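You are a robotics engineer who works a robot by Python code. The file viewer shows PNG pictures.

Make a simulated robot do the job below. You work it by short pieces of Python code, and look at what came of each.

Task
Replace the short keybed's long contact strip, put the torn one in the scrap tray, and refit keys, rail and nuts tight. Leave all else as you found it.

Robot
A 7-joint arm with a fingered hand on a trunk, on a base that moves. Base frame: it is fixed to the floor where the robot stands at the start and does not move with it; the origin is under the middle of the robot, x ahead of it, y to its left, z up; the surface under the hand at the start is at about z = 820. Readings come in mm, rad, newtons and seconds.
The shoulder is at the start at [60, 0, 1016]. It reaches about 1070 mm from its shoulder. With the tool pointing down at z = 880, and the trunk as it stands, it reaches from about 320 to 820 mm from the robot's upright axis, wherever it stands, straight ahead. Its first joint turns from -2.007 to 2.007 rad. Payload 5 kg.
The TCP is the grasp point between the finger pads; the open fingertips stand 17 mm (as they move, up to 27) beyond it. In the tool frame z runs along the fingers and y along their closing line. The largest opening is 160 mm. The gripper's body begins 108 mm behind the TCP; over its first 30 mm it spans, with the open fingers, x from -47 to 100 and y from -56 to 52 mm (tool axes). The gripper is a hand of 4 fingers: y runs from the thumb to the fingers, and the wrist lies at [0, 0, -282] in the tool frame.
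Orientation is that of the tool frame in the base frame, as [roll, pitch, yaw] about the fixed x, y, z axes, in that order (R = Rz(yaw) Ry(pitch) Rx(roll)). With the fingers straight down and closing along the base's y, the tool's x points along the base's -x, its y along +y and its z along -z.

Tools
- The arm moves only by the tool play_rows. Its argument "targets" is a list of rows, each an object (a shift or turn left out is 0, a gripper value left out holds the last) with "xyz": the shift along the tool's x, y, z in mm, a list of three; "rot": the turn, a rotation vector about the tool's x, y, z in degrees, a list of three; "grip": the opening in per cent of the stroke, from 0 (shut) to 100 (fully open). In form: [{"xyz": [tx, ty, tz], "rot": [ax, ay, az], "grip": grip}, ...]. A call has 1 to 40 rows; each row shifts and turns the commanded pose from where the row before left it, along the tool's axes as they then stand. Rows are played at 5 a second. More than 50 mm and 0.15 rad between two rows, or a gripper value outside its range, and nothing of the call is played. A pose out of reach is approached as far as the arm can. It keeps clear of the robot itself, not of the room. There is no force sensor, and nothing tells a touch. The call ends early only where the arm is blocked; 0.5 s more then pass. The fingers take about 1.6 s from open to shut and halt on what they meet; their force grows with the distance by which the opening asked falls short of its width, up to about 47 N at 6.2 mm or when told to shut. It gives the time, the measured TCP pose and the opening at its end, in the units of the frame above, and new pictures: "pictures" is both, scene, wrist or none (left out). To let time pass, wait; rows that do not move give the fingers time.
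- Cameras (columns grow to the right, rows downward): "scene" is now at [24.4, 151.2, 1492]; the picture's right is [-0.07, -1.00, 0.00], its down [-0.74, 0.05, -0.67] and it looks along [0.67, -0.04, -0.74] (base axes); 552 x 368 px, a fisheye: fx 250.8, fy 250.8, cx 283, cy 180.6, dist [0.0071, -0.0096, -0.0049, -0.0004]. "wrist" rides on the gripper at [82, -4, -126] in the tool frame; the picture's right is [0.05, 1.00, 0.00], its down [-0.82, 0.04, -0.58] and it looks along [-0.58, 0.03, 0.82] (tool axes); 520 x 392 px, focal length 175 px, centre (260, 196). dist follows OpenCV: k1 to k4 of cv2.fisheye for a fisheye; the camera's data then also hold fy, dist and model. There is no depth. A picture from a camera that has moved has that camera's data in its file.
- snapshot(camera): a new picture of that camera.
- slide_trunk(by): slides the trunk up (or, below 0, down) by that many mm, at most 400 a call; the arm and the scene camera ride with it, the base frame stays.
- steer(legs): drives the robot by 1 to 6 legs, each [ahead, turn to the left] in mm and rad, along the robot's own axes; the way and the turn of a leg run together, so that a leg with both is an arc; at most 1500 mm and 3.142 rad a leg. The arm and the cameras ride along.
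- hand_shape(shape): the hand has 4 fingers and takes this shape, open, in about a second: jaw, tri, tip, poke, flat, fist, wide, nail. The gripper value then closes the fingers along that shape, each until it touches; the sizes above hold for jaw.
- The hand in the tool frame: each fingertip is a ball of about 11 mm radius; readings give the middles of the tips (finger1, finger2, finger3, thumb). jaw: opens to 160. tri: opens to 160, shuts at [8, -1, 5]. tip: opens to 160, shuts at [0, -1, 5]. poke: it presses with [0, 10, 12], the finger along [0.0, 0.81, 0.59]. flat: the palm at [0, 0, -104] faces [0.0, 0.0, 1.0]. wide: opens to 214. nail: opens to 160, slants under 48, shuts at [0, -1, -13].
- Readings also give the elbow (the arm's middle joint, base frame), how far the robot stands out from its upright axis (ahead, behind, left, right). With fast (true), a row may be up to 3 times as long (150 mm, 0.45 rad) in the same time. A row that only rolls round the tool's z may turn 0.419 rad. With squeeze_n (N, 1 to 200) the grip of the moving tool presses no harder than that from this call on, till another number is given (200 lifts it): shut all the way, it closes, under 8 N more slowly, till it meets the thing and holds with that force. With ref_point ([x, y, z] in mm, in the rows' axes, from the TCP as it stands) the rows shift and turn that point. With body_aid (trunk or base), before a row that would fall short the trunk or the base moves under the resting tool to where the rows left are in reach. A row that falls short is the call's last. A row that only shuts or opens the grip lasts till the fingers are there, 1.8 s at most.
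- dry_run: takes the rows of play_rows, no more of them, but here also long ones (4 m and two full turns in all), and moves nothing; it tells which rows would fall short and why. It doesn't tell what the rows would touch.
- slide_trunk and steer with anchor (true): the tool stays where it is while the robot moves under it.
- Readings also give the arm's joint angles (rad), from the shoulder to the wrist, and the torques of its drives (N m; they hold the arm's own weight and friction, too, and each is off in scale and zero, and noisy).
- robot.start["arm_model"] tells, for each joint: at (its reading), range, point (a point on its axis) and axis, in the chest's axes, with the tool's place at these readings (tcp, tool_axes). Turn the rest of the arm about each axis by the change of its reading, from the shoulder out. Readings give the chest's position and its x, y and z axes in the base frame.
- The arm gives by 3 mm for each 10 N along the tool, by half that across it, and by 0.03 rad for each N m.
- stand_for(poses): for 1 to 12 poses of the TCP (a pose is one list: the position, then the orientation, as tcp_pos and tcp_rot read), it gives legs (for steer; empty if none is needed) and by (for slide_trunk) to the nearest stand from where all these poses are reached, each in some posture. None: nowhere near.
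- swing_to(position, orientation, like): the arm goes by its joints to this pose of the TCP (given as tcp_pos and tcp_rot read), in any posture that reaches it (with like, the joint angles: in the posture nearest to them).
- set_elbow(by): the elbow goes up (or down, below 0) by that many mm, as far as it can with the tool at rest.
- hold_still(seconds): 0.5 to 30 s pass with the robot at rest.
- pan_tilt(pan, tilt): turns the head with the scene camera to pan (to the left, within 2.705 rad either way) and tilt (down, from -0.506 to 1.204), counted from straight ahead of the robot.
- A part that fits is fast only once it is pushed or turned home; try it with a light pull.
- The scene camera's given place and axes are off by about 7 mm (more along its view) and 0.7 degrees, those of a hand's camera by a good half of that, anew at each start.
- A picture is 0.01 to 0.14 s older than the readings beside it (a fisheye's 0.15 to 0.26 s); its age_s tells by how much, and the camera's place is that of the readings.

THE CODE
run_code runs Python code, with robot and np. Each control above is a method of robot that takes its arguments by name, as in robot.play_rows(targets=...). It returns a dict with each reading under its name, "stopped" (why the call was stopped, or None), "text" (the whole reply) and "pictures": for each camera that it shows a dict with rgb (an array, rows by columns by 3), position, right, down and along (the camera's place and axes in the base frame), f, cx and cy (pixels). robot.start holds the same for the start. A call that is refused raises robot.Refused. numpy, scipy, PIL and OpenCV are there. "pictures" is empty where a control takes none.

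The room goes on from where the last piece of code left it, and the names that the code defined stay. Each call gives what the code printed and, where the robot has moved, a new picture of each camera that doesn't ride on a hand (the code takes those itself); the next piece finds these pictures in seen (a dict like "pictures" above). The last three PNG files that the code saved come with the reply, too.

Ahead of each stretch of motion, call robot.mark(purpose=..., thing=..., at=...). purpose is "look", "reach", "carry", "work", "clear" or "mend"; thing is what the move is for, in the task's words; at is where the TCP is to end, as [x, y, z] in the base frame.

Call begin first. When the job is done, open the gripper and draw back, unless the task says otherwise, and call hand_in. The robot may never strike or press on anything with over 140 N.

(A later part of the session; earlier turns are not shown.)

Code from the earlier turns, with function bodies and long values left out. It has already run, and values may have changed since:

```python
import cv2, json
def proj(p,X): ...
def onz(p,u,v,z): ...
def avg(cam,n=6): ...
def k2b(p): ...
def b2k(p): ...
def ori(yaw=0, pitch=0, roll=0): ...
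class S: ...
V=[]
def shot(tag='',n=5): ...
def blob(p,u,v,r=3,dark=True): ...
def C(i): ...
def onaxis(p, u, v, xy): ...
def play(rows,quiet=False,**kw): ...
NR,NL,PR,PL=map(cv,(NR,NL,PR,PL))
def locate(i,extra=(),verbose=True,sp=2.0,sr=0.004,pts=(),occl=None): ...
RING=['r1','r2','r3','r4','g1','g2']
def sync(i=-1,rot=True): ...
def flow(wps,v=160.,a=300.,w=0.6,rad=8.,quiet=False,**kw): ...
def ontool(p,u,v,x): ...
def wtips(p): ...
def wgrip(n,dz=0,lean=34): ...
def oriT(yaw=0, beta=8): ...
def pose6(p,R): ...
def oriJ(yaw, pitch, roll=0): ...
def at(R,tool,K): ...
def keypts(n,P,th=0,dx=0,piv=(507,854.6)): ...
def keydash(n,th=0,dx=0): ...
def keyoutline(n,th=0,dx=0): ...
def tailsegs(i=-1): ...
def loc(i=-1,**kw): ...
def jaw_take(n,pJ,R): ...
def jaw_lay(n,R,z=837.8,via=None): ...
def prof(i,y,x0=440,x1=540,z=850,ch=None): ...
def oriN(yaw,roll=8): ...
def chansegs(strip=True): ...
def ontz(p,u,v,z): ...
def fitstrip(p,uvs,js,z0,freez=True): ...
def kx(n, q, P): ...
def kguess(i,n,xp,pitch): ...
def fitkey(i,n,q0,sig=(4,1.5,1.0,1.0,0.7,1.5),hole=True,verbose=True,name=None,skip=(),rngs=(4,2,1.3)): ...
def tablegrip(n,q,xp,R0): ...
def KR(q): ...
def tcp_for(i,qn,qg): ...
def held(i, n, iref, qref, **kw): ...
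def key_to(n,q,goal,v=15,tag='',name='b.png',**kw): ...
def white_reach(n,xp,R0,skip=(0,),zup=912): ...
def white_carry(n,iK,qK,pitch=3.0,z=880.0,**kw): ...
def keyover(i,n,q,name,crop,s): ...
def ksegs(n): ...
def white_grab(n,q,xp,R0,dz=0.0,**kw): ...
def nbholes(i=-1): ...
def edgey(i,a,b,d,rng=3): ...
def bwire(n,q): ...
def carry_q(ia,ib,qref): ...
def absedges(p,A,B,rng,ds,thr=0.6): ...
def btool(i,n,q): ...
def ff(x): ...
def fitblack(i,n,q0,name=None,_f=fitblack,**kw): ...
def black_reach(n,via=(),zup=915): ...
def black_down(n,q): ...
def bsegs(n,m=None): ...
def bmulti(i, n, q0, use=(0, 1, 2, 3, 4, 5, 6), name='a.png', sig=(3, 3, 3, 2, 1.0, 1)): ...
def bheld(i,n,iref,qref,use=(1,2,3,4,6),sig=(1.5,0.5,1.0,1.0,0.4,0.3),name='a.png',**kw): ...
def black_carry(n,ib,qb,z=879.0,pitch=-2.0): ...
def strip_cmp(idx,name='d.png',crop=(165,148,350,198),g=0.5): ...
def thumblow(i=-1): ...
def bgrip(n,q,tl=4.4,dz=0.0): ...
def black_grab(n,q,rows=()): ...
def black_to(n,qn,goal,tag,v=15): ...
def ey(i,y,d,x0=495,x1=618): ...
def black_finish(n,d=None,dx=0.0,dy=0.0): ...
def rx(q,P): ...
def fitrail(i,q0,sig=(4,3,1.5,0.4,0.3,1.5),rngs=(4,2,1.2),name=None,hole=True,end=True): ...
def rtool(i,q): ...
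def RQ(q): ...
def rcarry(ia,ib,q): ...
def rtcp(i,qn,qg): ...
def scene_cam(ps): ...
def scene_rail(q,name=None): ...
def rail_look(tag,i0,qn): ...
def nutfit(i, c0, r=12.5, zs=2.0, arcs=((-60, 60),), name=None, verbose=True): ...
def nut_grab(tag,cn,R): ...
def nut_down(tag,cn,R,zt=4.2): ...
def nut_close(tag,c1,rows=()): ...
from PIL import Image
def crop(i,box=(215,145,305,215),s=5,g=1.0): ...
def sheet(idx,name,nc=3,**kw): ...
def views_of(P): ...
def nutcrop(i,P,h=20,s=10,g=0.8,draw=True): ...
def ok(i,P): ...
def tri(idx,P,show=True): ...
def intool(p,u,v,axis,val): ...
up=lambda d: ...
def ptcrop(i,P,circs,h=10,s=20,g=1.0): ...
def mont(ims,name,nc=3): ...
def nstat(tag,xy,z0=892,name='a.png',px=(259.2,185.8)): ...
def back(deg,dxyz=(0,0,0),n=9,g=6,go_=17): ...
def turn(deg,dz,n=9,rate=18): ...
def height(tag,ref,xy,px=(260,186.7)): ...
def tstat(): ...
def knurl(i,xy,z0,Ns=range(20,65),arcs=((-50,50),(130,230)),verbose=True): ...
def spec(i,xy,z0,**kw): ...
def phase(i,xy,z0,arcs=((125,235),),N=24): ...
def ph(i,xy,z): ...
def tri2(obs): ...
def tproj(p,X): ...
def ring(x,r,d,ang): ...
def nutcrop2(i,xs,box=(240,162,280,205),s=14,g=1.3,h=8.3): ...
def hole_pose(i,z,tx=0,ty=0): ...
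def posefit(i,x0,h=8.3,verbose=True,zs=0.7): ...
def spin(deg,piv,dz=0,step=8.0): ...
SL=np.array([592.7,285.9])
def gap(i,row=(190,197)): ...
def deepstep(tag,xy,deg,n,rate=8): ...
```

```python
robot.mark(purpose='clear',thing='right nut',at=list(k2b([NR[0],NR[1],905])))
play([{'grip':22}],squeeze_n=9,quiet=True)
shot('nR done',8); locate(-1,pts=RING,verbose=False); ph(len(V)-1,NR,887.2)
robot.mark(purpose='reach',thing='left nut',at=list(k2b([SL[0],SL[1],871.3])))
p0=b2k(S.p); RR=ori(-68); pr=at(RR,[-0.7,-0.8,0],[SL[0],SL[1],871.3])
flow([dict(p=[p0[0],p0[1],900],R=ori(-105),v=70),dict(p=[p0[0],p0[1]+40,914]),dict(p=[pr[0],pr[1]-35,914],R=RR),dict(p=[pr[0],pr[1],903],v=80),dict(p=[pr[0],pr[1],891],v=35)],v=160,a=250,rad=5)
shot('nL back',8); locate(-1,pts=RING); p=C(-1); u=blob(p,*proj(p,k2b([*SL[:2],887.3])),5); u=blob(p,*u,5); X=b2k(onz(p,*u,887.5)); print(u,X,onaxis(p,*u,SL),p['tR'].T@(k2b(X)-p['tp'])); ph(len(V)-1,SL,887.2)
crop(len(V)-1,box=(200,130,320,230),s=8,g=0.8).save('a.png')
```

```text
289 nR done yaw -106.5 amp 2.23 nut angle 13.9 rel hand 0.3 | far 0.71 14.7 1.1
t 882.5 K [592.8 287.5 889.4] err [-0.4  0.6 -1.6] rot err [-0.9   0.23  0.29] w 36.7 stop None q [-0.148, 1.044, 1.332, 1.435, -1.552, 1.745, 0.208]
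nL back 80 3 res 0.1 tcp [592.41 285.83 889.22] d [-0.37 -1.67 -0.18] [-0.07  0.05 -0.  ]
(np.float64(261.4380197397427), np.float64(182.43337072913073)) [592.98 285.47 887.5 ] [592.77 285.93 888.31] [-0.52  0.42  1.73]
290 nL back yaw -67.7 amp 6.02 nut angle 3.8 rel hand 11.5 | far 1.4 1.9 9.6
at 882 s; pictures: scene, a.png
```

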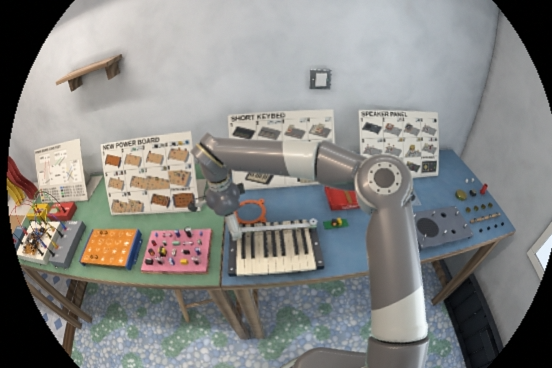

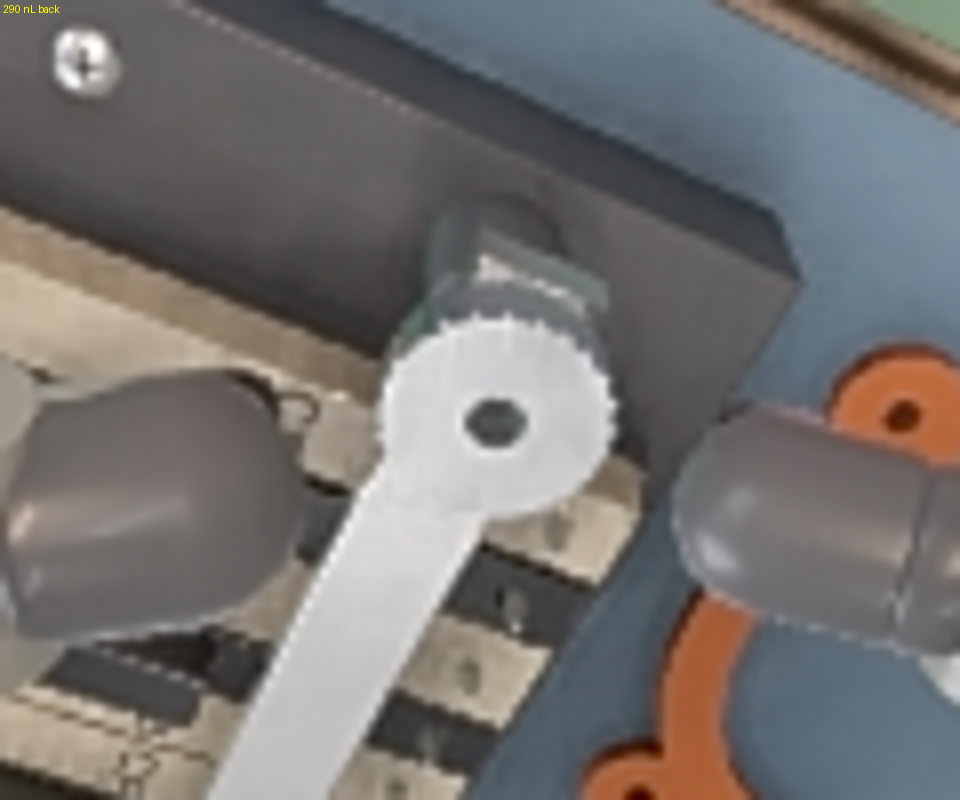

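```python
sync(-1,rot=False)
pt=at(RR,[-0.6,-0.7,-16.2],X); print(pt)
flow([dict(p=pt+[0,0,14],R=RR),dict(p=pt,v=25)],v=25,a=100,rad=1.5,quiet=True)
robot.mark(purpose='work',thing='left nut',at=list(k2b(pt)))
play([{'grip':3}],squeeze_n=38,quiet=True); tstat(); shot('nL t7',10); locate(-1,pts=RING,verbose=False); ph(len(V)-1,SL,887.2); gap(len(V)-1); print(blob(C(-1),260,194,5))
deepstep('nL t8',SL,-15,38); print(blob(C(-1),260,194,5))
mont([crop(len(V)-k,box=(232,165,288,213),s=12,g=1.0) for k in (2,1)],'a.png',2)
```

```text
[593.41 286.29 871.3 ]
t 885.9 K [594.5 287.1 870.7] err [ 1.1  0.8 -0.6] rot err [-0.75  0.17  0.29] w 16.7 stop None q [-0.148, 1.065, 1.318, 1.45, -1.555, 1.709, 0.23]
   tips [-0.6, 16.6, -13.1] [-0.1, -22.2, -14.5] tq 0.31
291 nL t7 yaw -67.6 amp 6.62 nut angle 3.8 rel hand 11.4 | far 0.57 1.0 8.6
291 nL t7 thumb 249.04 194.13 finger 270.66 196.48 gap 21.62 idle [29.4 96.3  4. ] [-29.8  97.    3.2]
(np.float64(259.58694261168745), np.float64(194.27038905730436))
t 886.8 K [594.4 286.9 871. ] err [ 1.   0.6 -0.3] rot err [-0.53  0.08  0.8 ] w 16.1 stop None q [-0.143, 1.07, 1.326, 1.456, -1.564, 1.71, 0.487]
   tips [-0.2, 18.4, -13.0] [-0.1, -22.2, -14.5] tq 0.69
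292 nL t8 yaw -81.7 amp 3.06 nut angle 10.2 rel hand 1.8 | far 1.28 10.7 2.4
292 nL t8 thumb 249.2 193.93 finger 271.41 196.24 gap 22.21 idle [30.3 94.   4.3] [-30.5  95.4   4.6]
(np.float64(259.73445187576874), np.float64(194.09215963253382))
at 887 s; pictures: scene, a.png
```

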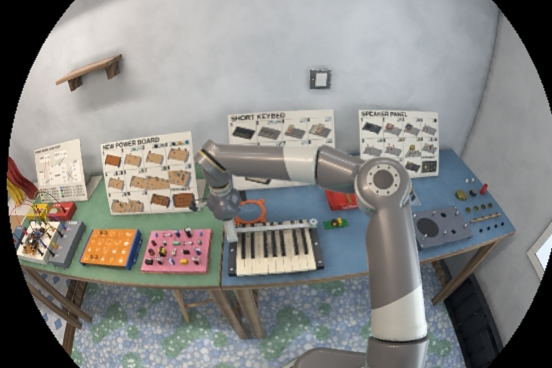

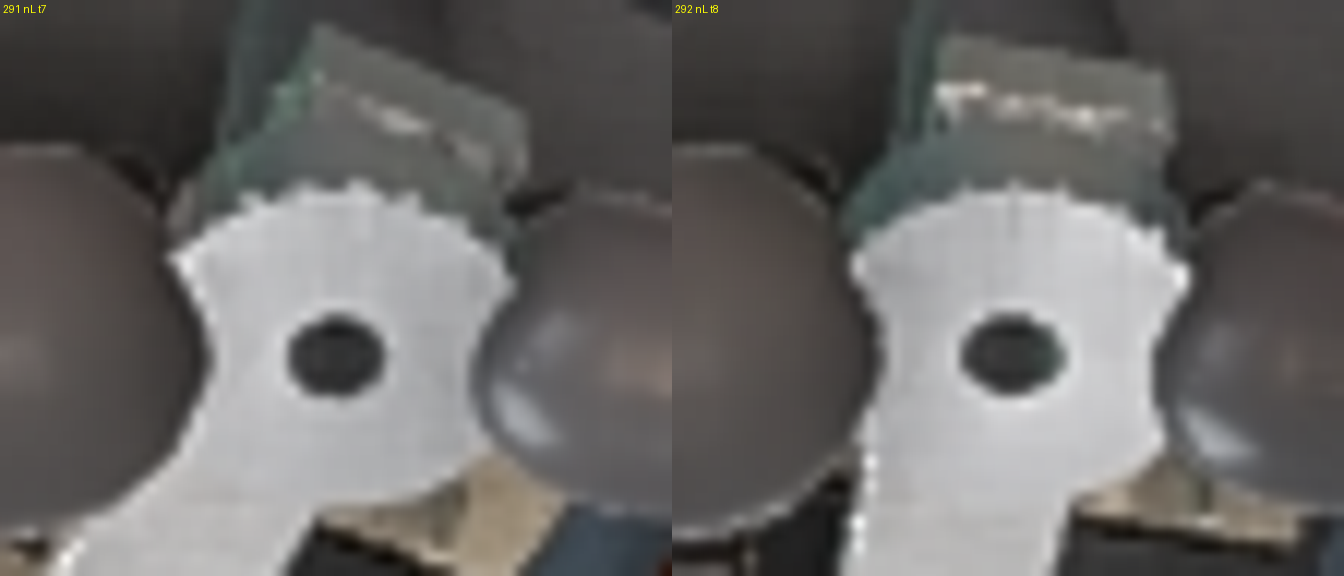

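```python
for i in (0,1,2):
    p=V[i]; print(i,p['tag'],b2k(p['tp']).round(1),'yaw',np.degrees(np.arctan2(*b2k(p['tR'][:,1])[[1,0]]))-90,b2k(p['tR'][:,2]).round(2))
mont([Image.fromarray(np.clip(V[i]['rgb'],0,255).astype(np.uint8)).resize((780,588),Image.LANCZOS) for i in (0,1)],'b.png',2)
Image.fromarray(robot.start['pictures']['scene']['rgb']).resize((1104,736),Image.LANCZOS).save('a.png')
print(robot.start['head pan, tilt'])
```

```text
0 start [ 489.6  266.1 1038.9] yaw -19.965952198200696 [-0. -0. -1.]
1 mid [596.4 154.2 985.8] yaw 0.6583320644331678 [-0.01  0.   -1.  ]
2 sheet2 [ 788.2  130.1 1019.3] yaw 0.23144927199000165 [ 0.58  0.   -0.81]
[-0.066, 0.833]
at 887 s; pictures: b.png, a.png
```

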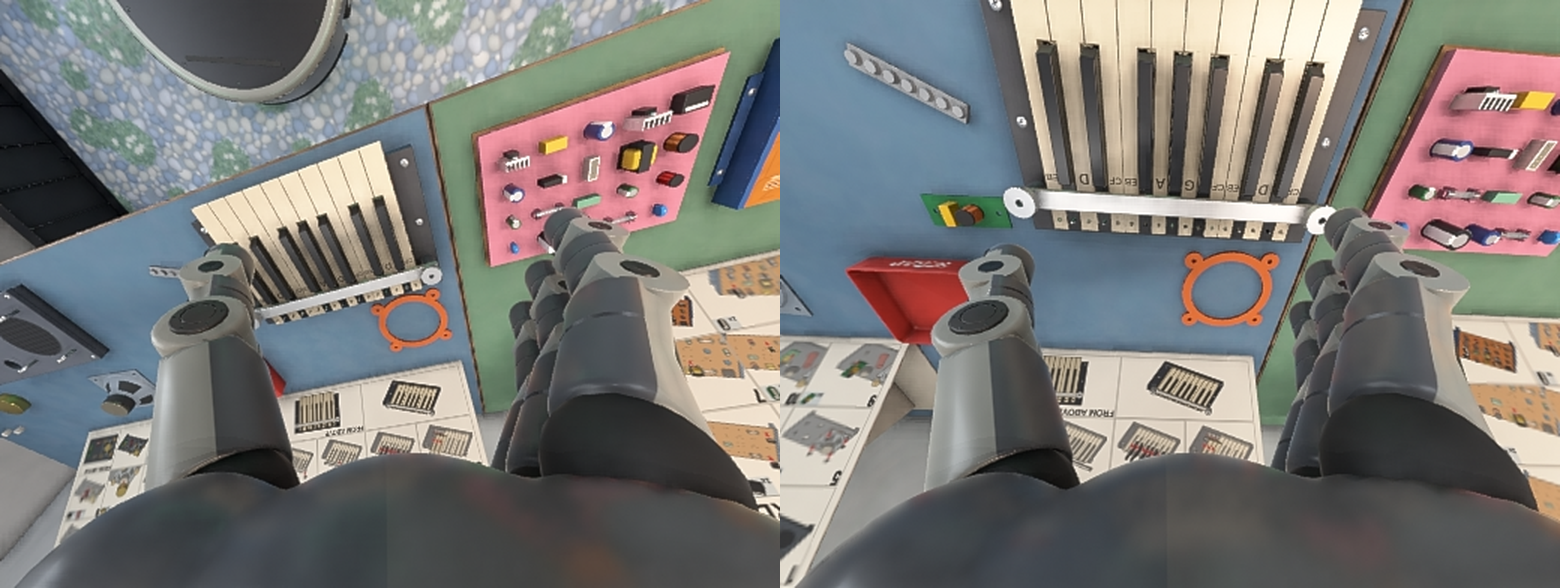

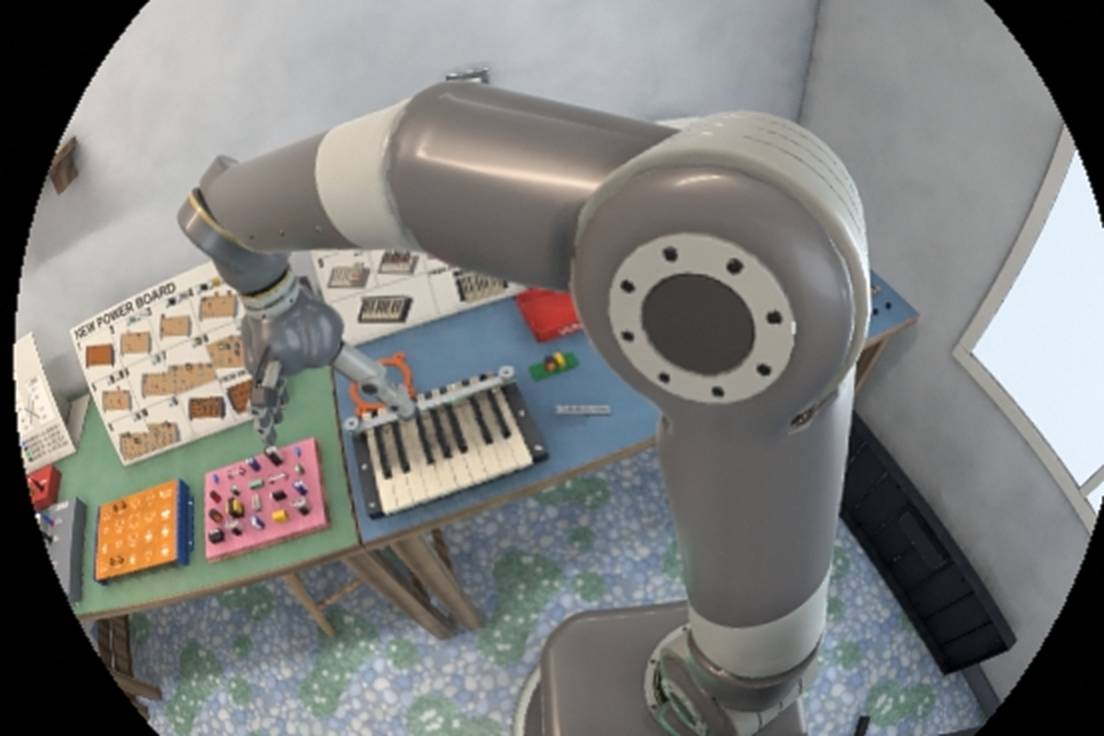

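```python
pe=np.array([580,154,1015.])
robot.mark(purpose='clear',thing='left nut',at=list(k2b(pe)))
play([{'grip':22}],squeeze_n=200,quiet=True)
shot('nL done',8); locate(-1,pts=RING,verbose=False); ph(len(V)-1,SL,887.2)
p0=b2k(S.p)
flow([dict(p=[p0[0],p0[1],902],R=ori(-81),v=70),dict(p=[p0[0],p0[1]-8,935],R=ori(-72)),dict(p=pe,R=ori(0),g=100)],v=130,a=250,w=0.7,rad=6)
shot('final',10); locate(-1,pts=RING); print(S.last['fingertips'],S.last['width'])
Image.fromarray(np.clip(V[-1]['rgb'],0,255).astype(np.uint8)).resize((1300,980),Image.LANCZOS).save('w.png')
def warp(i,z,box=(420,660,-10,320),s=4):
    p=C(i); xs=np.arange(box[0],box[1],1/s)[::-1]; ys=np.arange(box[2],box[3],1/s)[::-1]; Xg,Yg=np.meshgrid(xs,ys,indexing='ij')
    uv=proj(p,k2b(np.c_[Xg.ravel(),Yg.ravel(),np.full(Xg.size,z)])).astype(np.float32)
    return cv2.remap(np.clip(p['rgb'],0,255).astype(np.uint8),uv[:,0].reshape(Xg.shape),uv[:,1].reshape(Xg.shape),cv2.INTER_CUBIC)
Image.fromarray(np.hstack([warp(1,866.6,s=3),warp(len(V)-1,866.6,s=3)])).save('b.png')
```

```text
293 nL done yaw -82.6 amp 4.14 nut angle 11.8 rel hand 4.5 | far 0.69 9.4 2.0
t 892.7 K [ 580.8  155.5 1017.1] err [0.8 1.5 2.1] rot err [-0.61  0.34  0.03] w 159.9 stop None q [0.202, 0.834, 1.503, 1.504, -1.452, 1.92, -1.267]
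final 165 6 res 0.1 tcp [ 580.87  156.09 1015.88] d [ 0.04  0.56 -1.22] [-0.01 -0.03  0.18]
[[30.7, 124.7, -14.4], [0.3, 90.5, 6.9], [-30.3, 125.2, -15.0], [-0.4, -92.9, 3.9]] 159.9
at 893 s; pictures: scene, w.png, b.png
```

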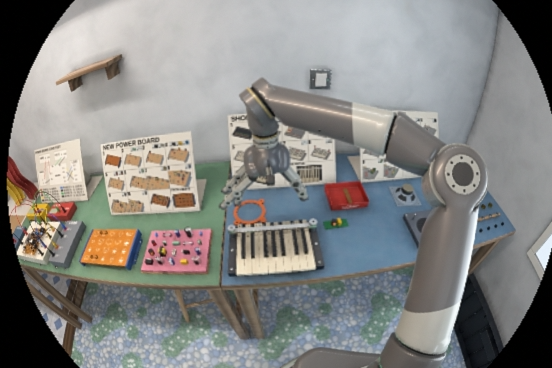

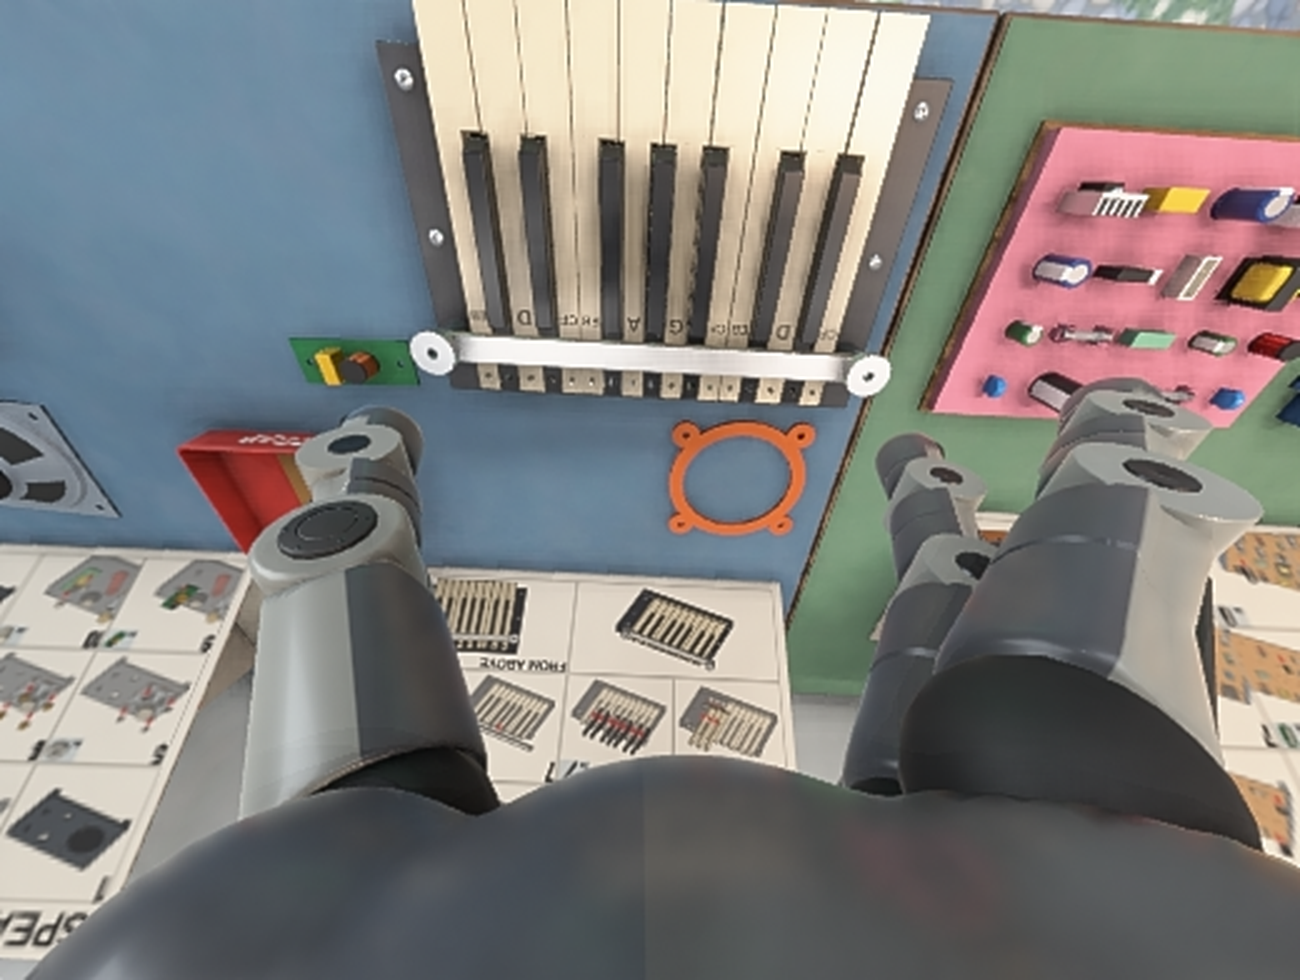

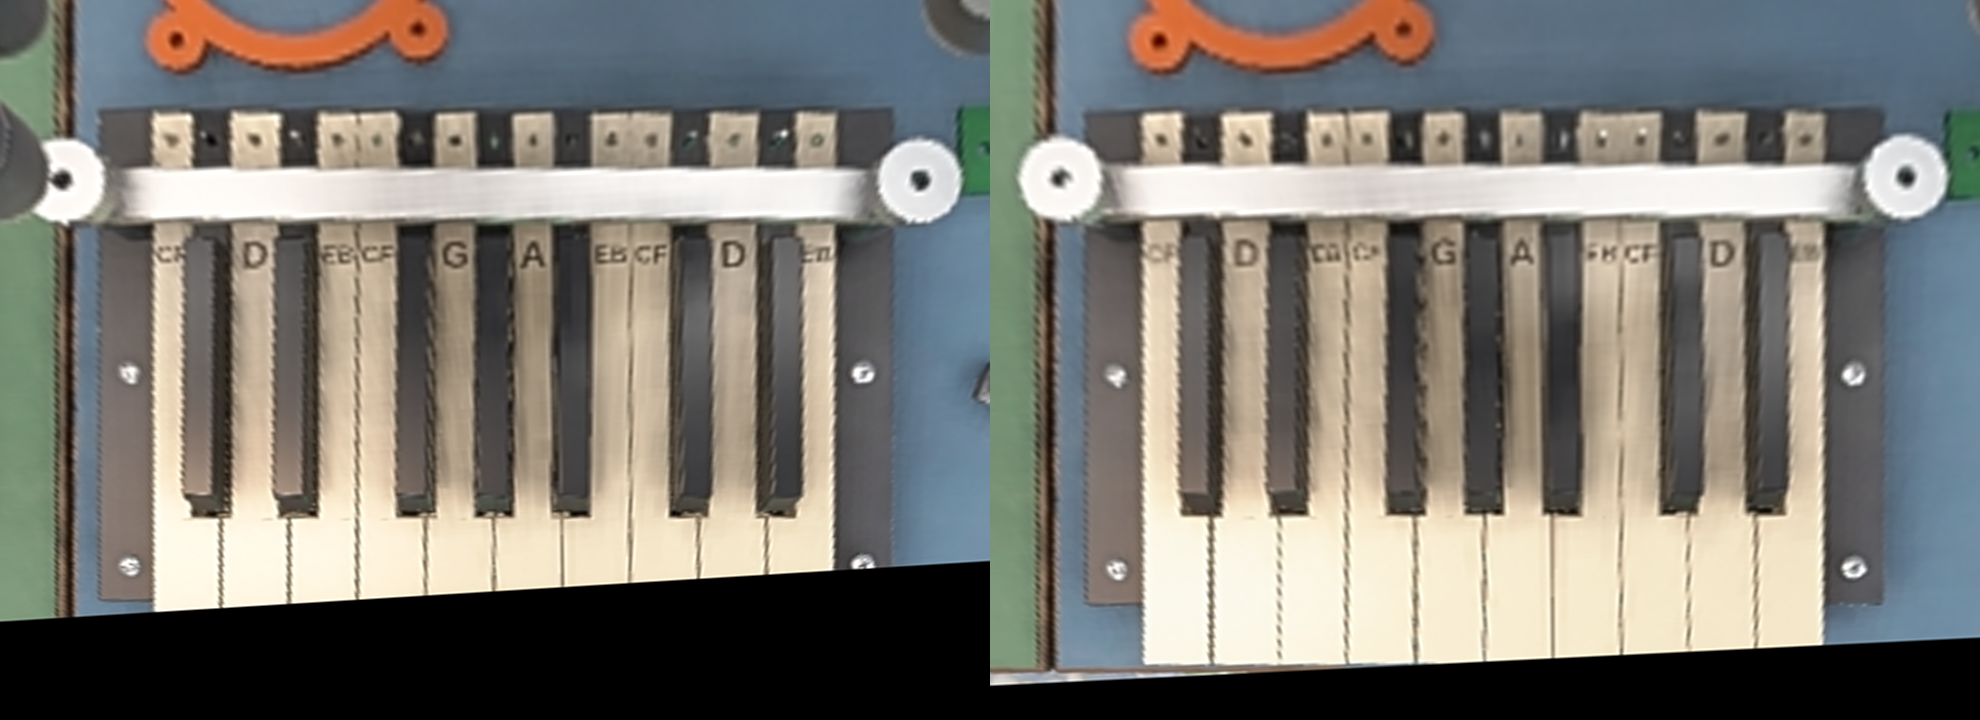

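```python
iE=len(V)-1
for i in (1,iE):
    p=C(i)
    for xy in (NR,NL):
        u=blob(p,*proj(p,k2b([*xy[:2],888])),3); u=blob(p,*u,3); print(i,onaxis(p,*u,xy).round(2))
sc=avg('scene',8)
Image.fromarray(np.clip(sc['rgb'],0,255).astype(np.uint8)).crop((120,130,460,300)).resize((1360,680),Image.LANCZOS).save('a.png')
mont([crop(235,box=(175,210,305,305),s=6),crop(iE,box=(160,-0,385,175),s=4).resize((780,570))],'b.png',2)
```

```text
1 [592.89  24.41 887.93]
1 [592.96 286.22 887.76]
294 [593.47  24.81 887.46]
294 [593.27 285.97 887.18]
at 893 s; pictures: a.png, b.png
```

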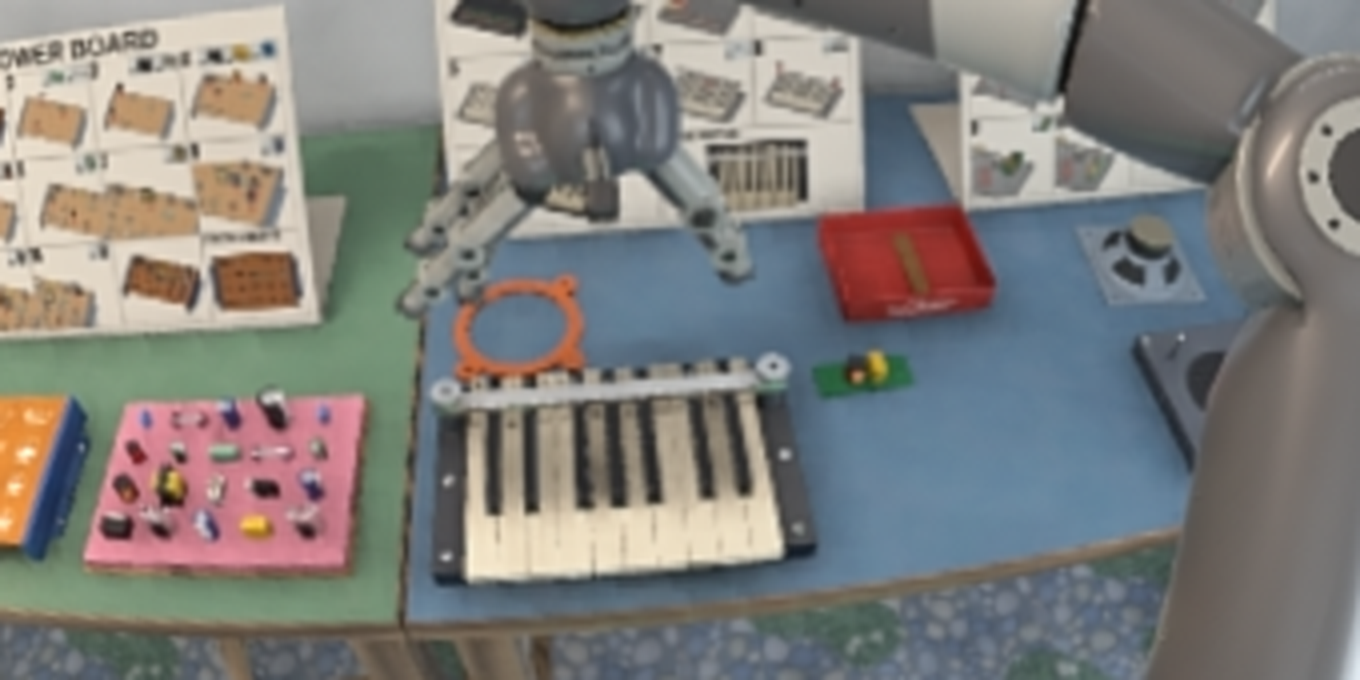

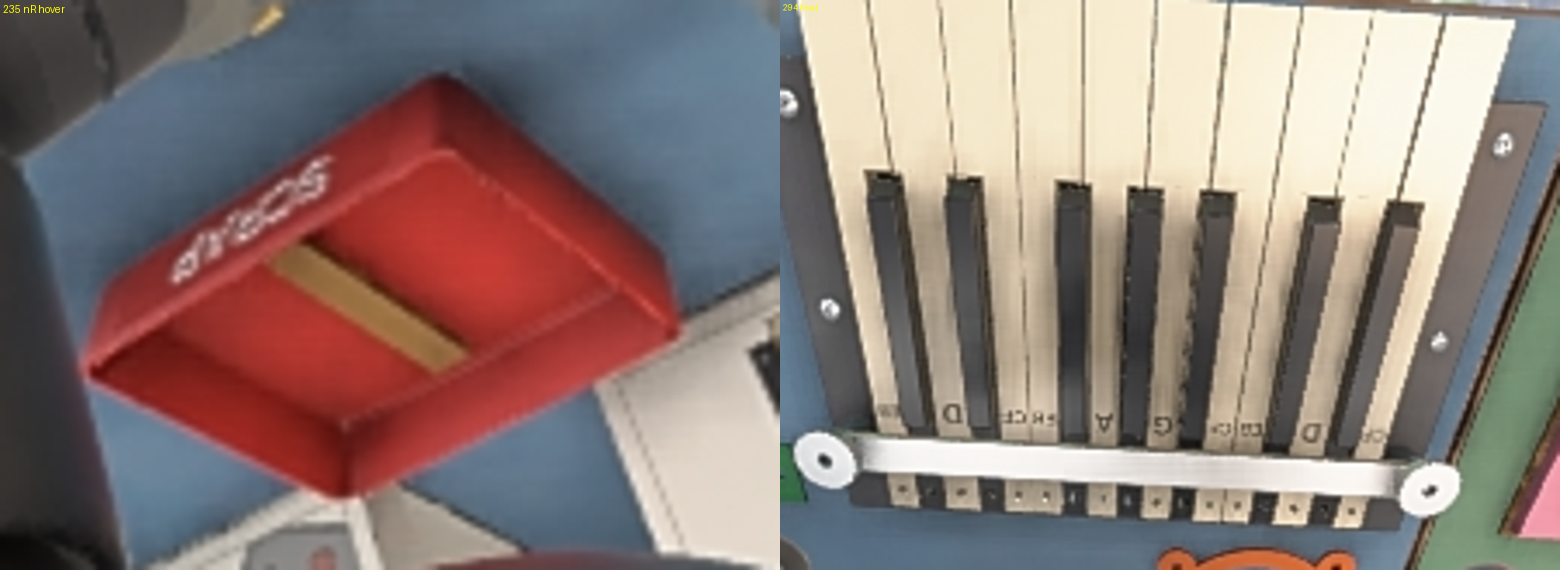

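Request:
hand_in()

```text
Handed in.
```

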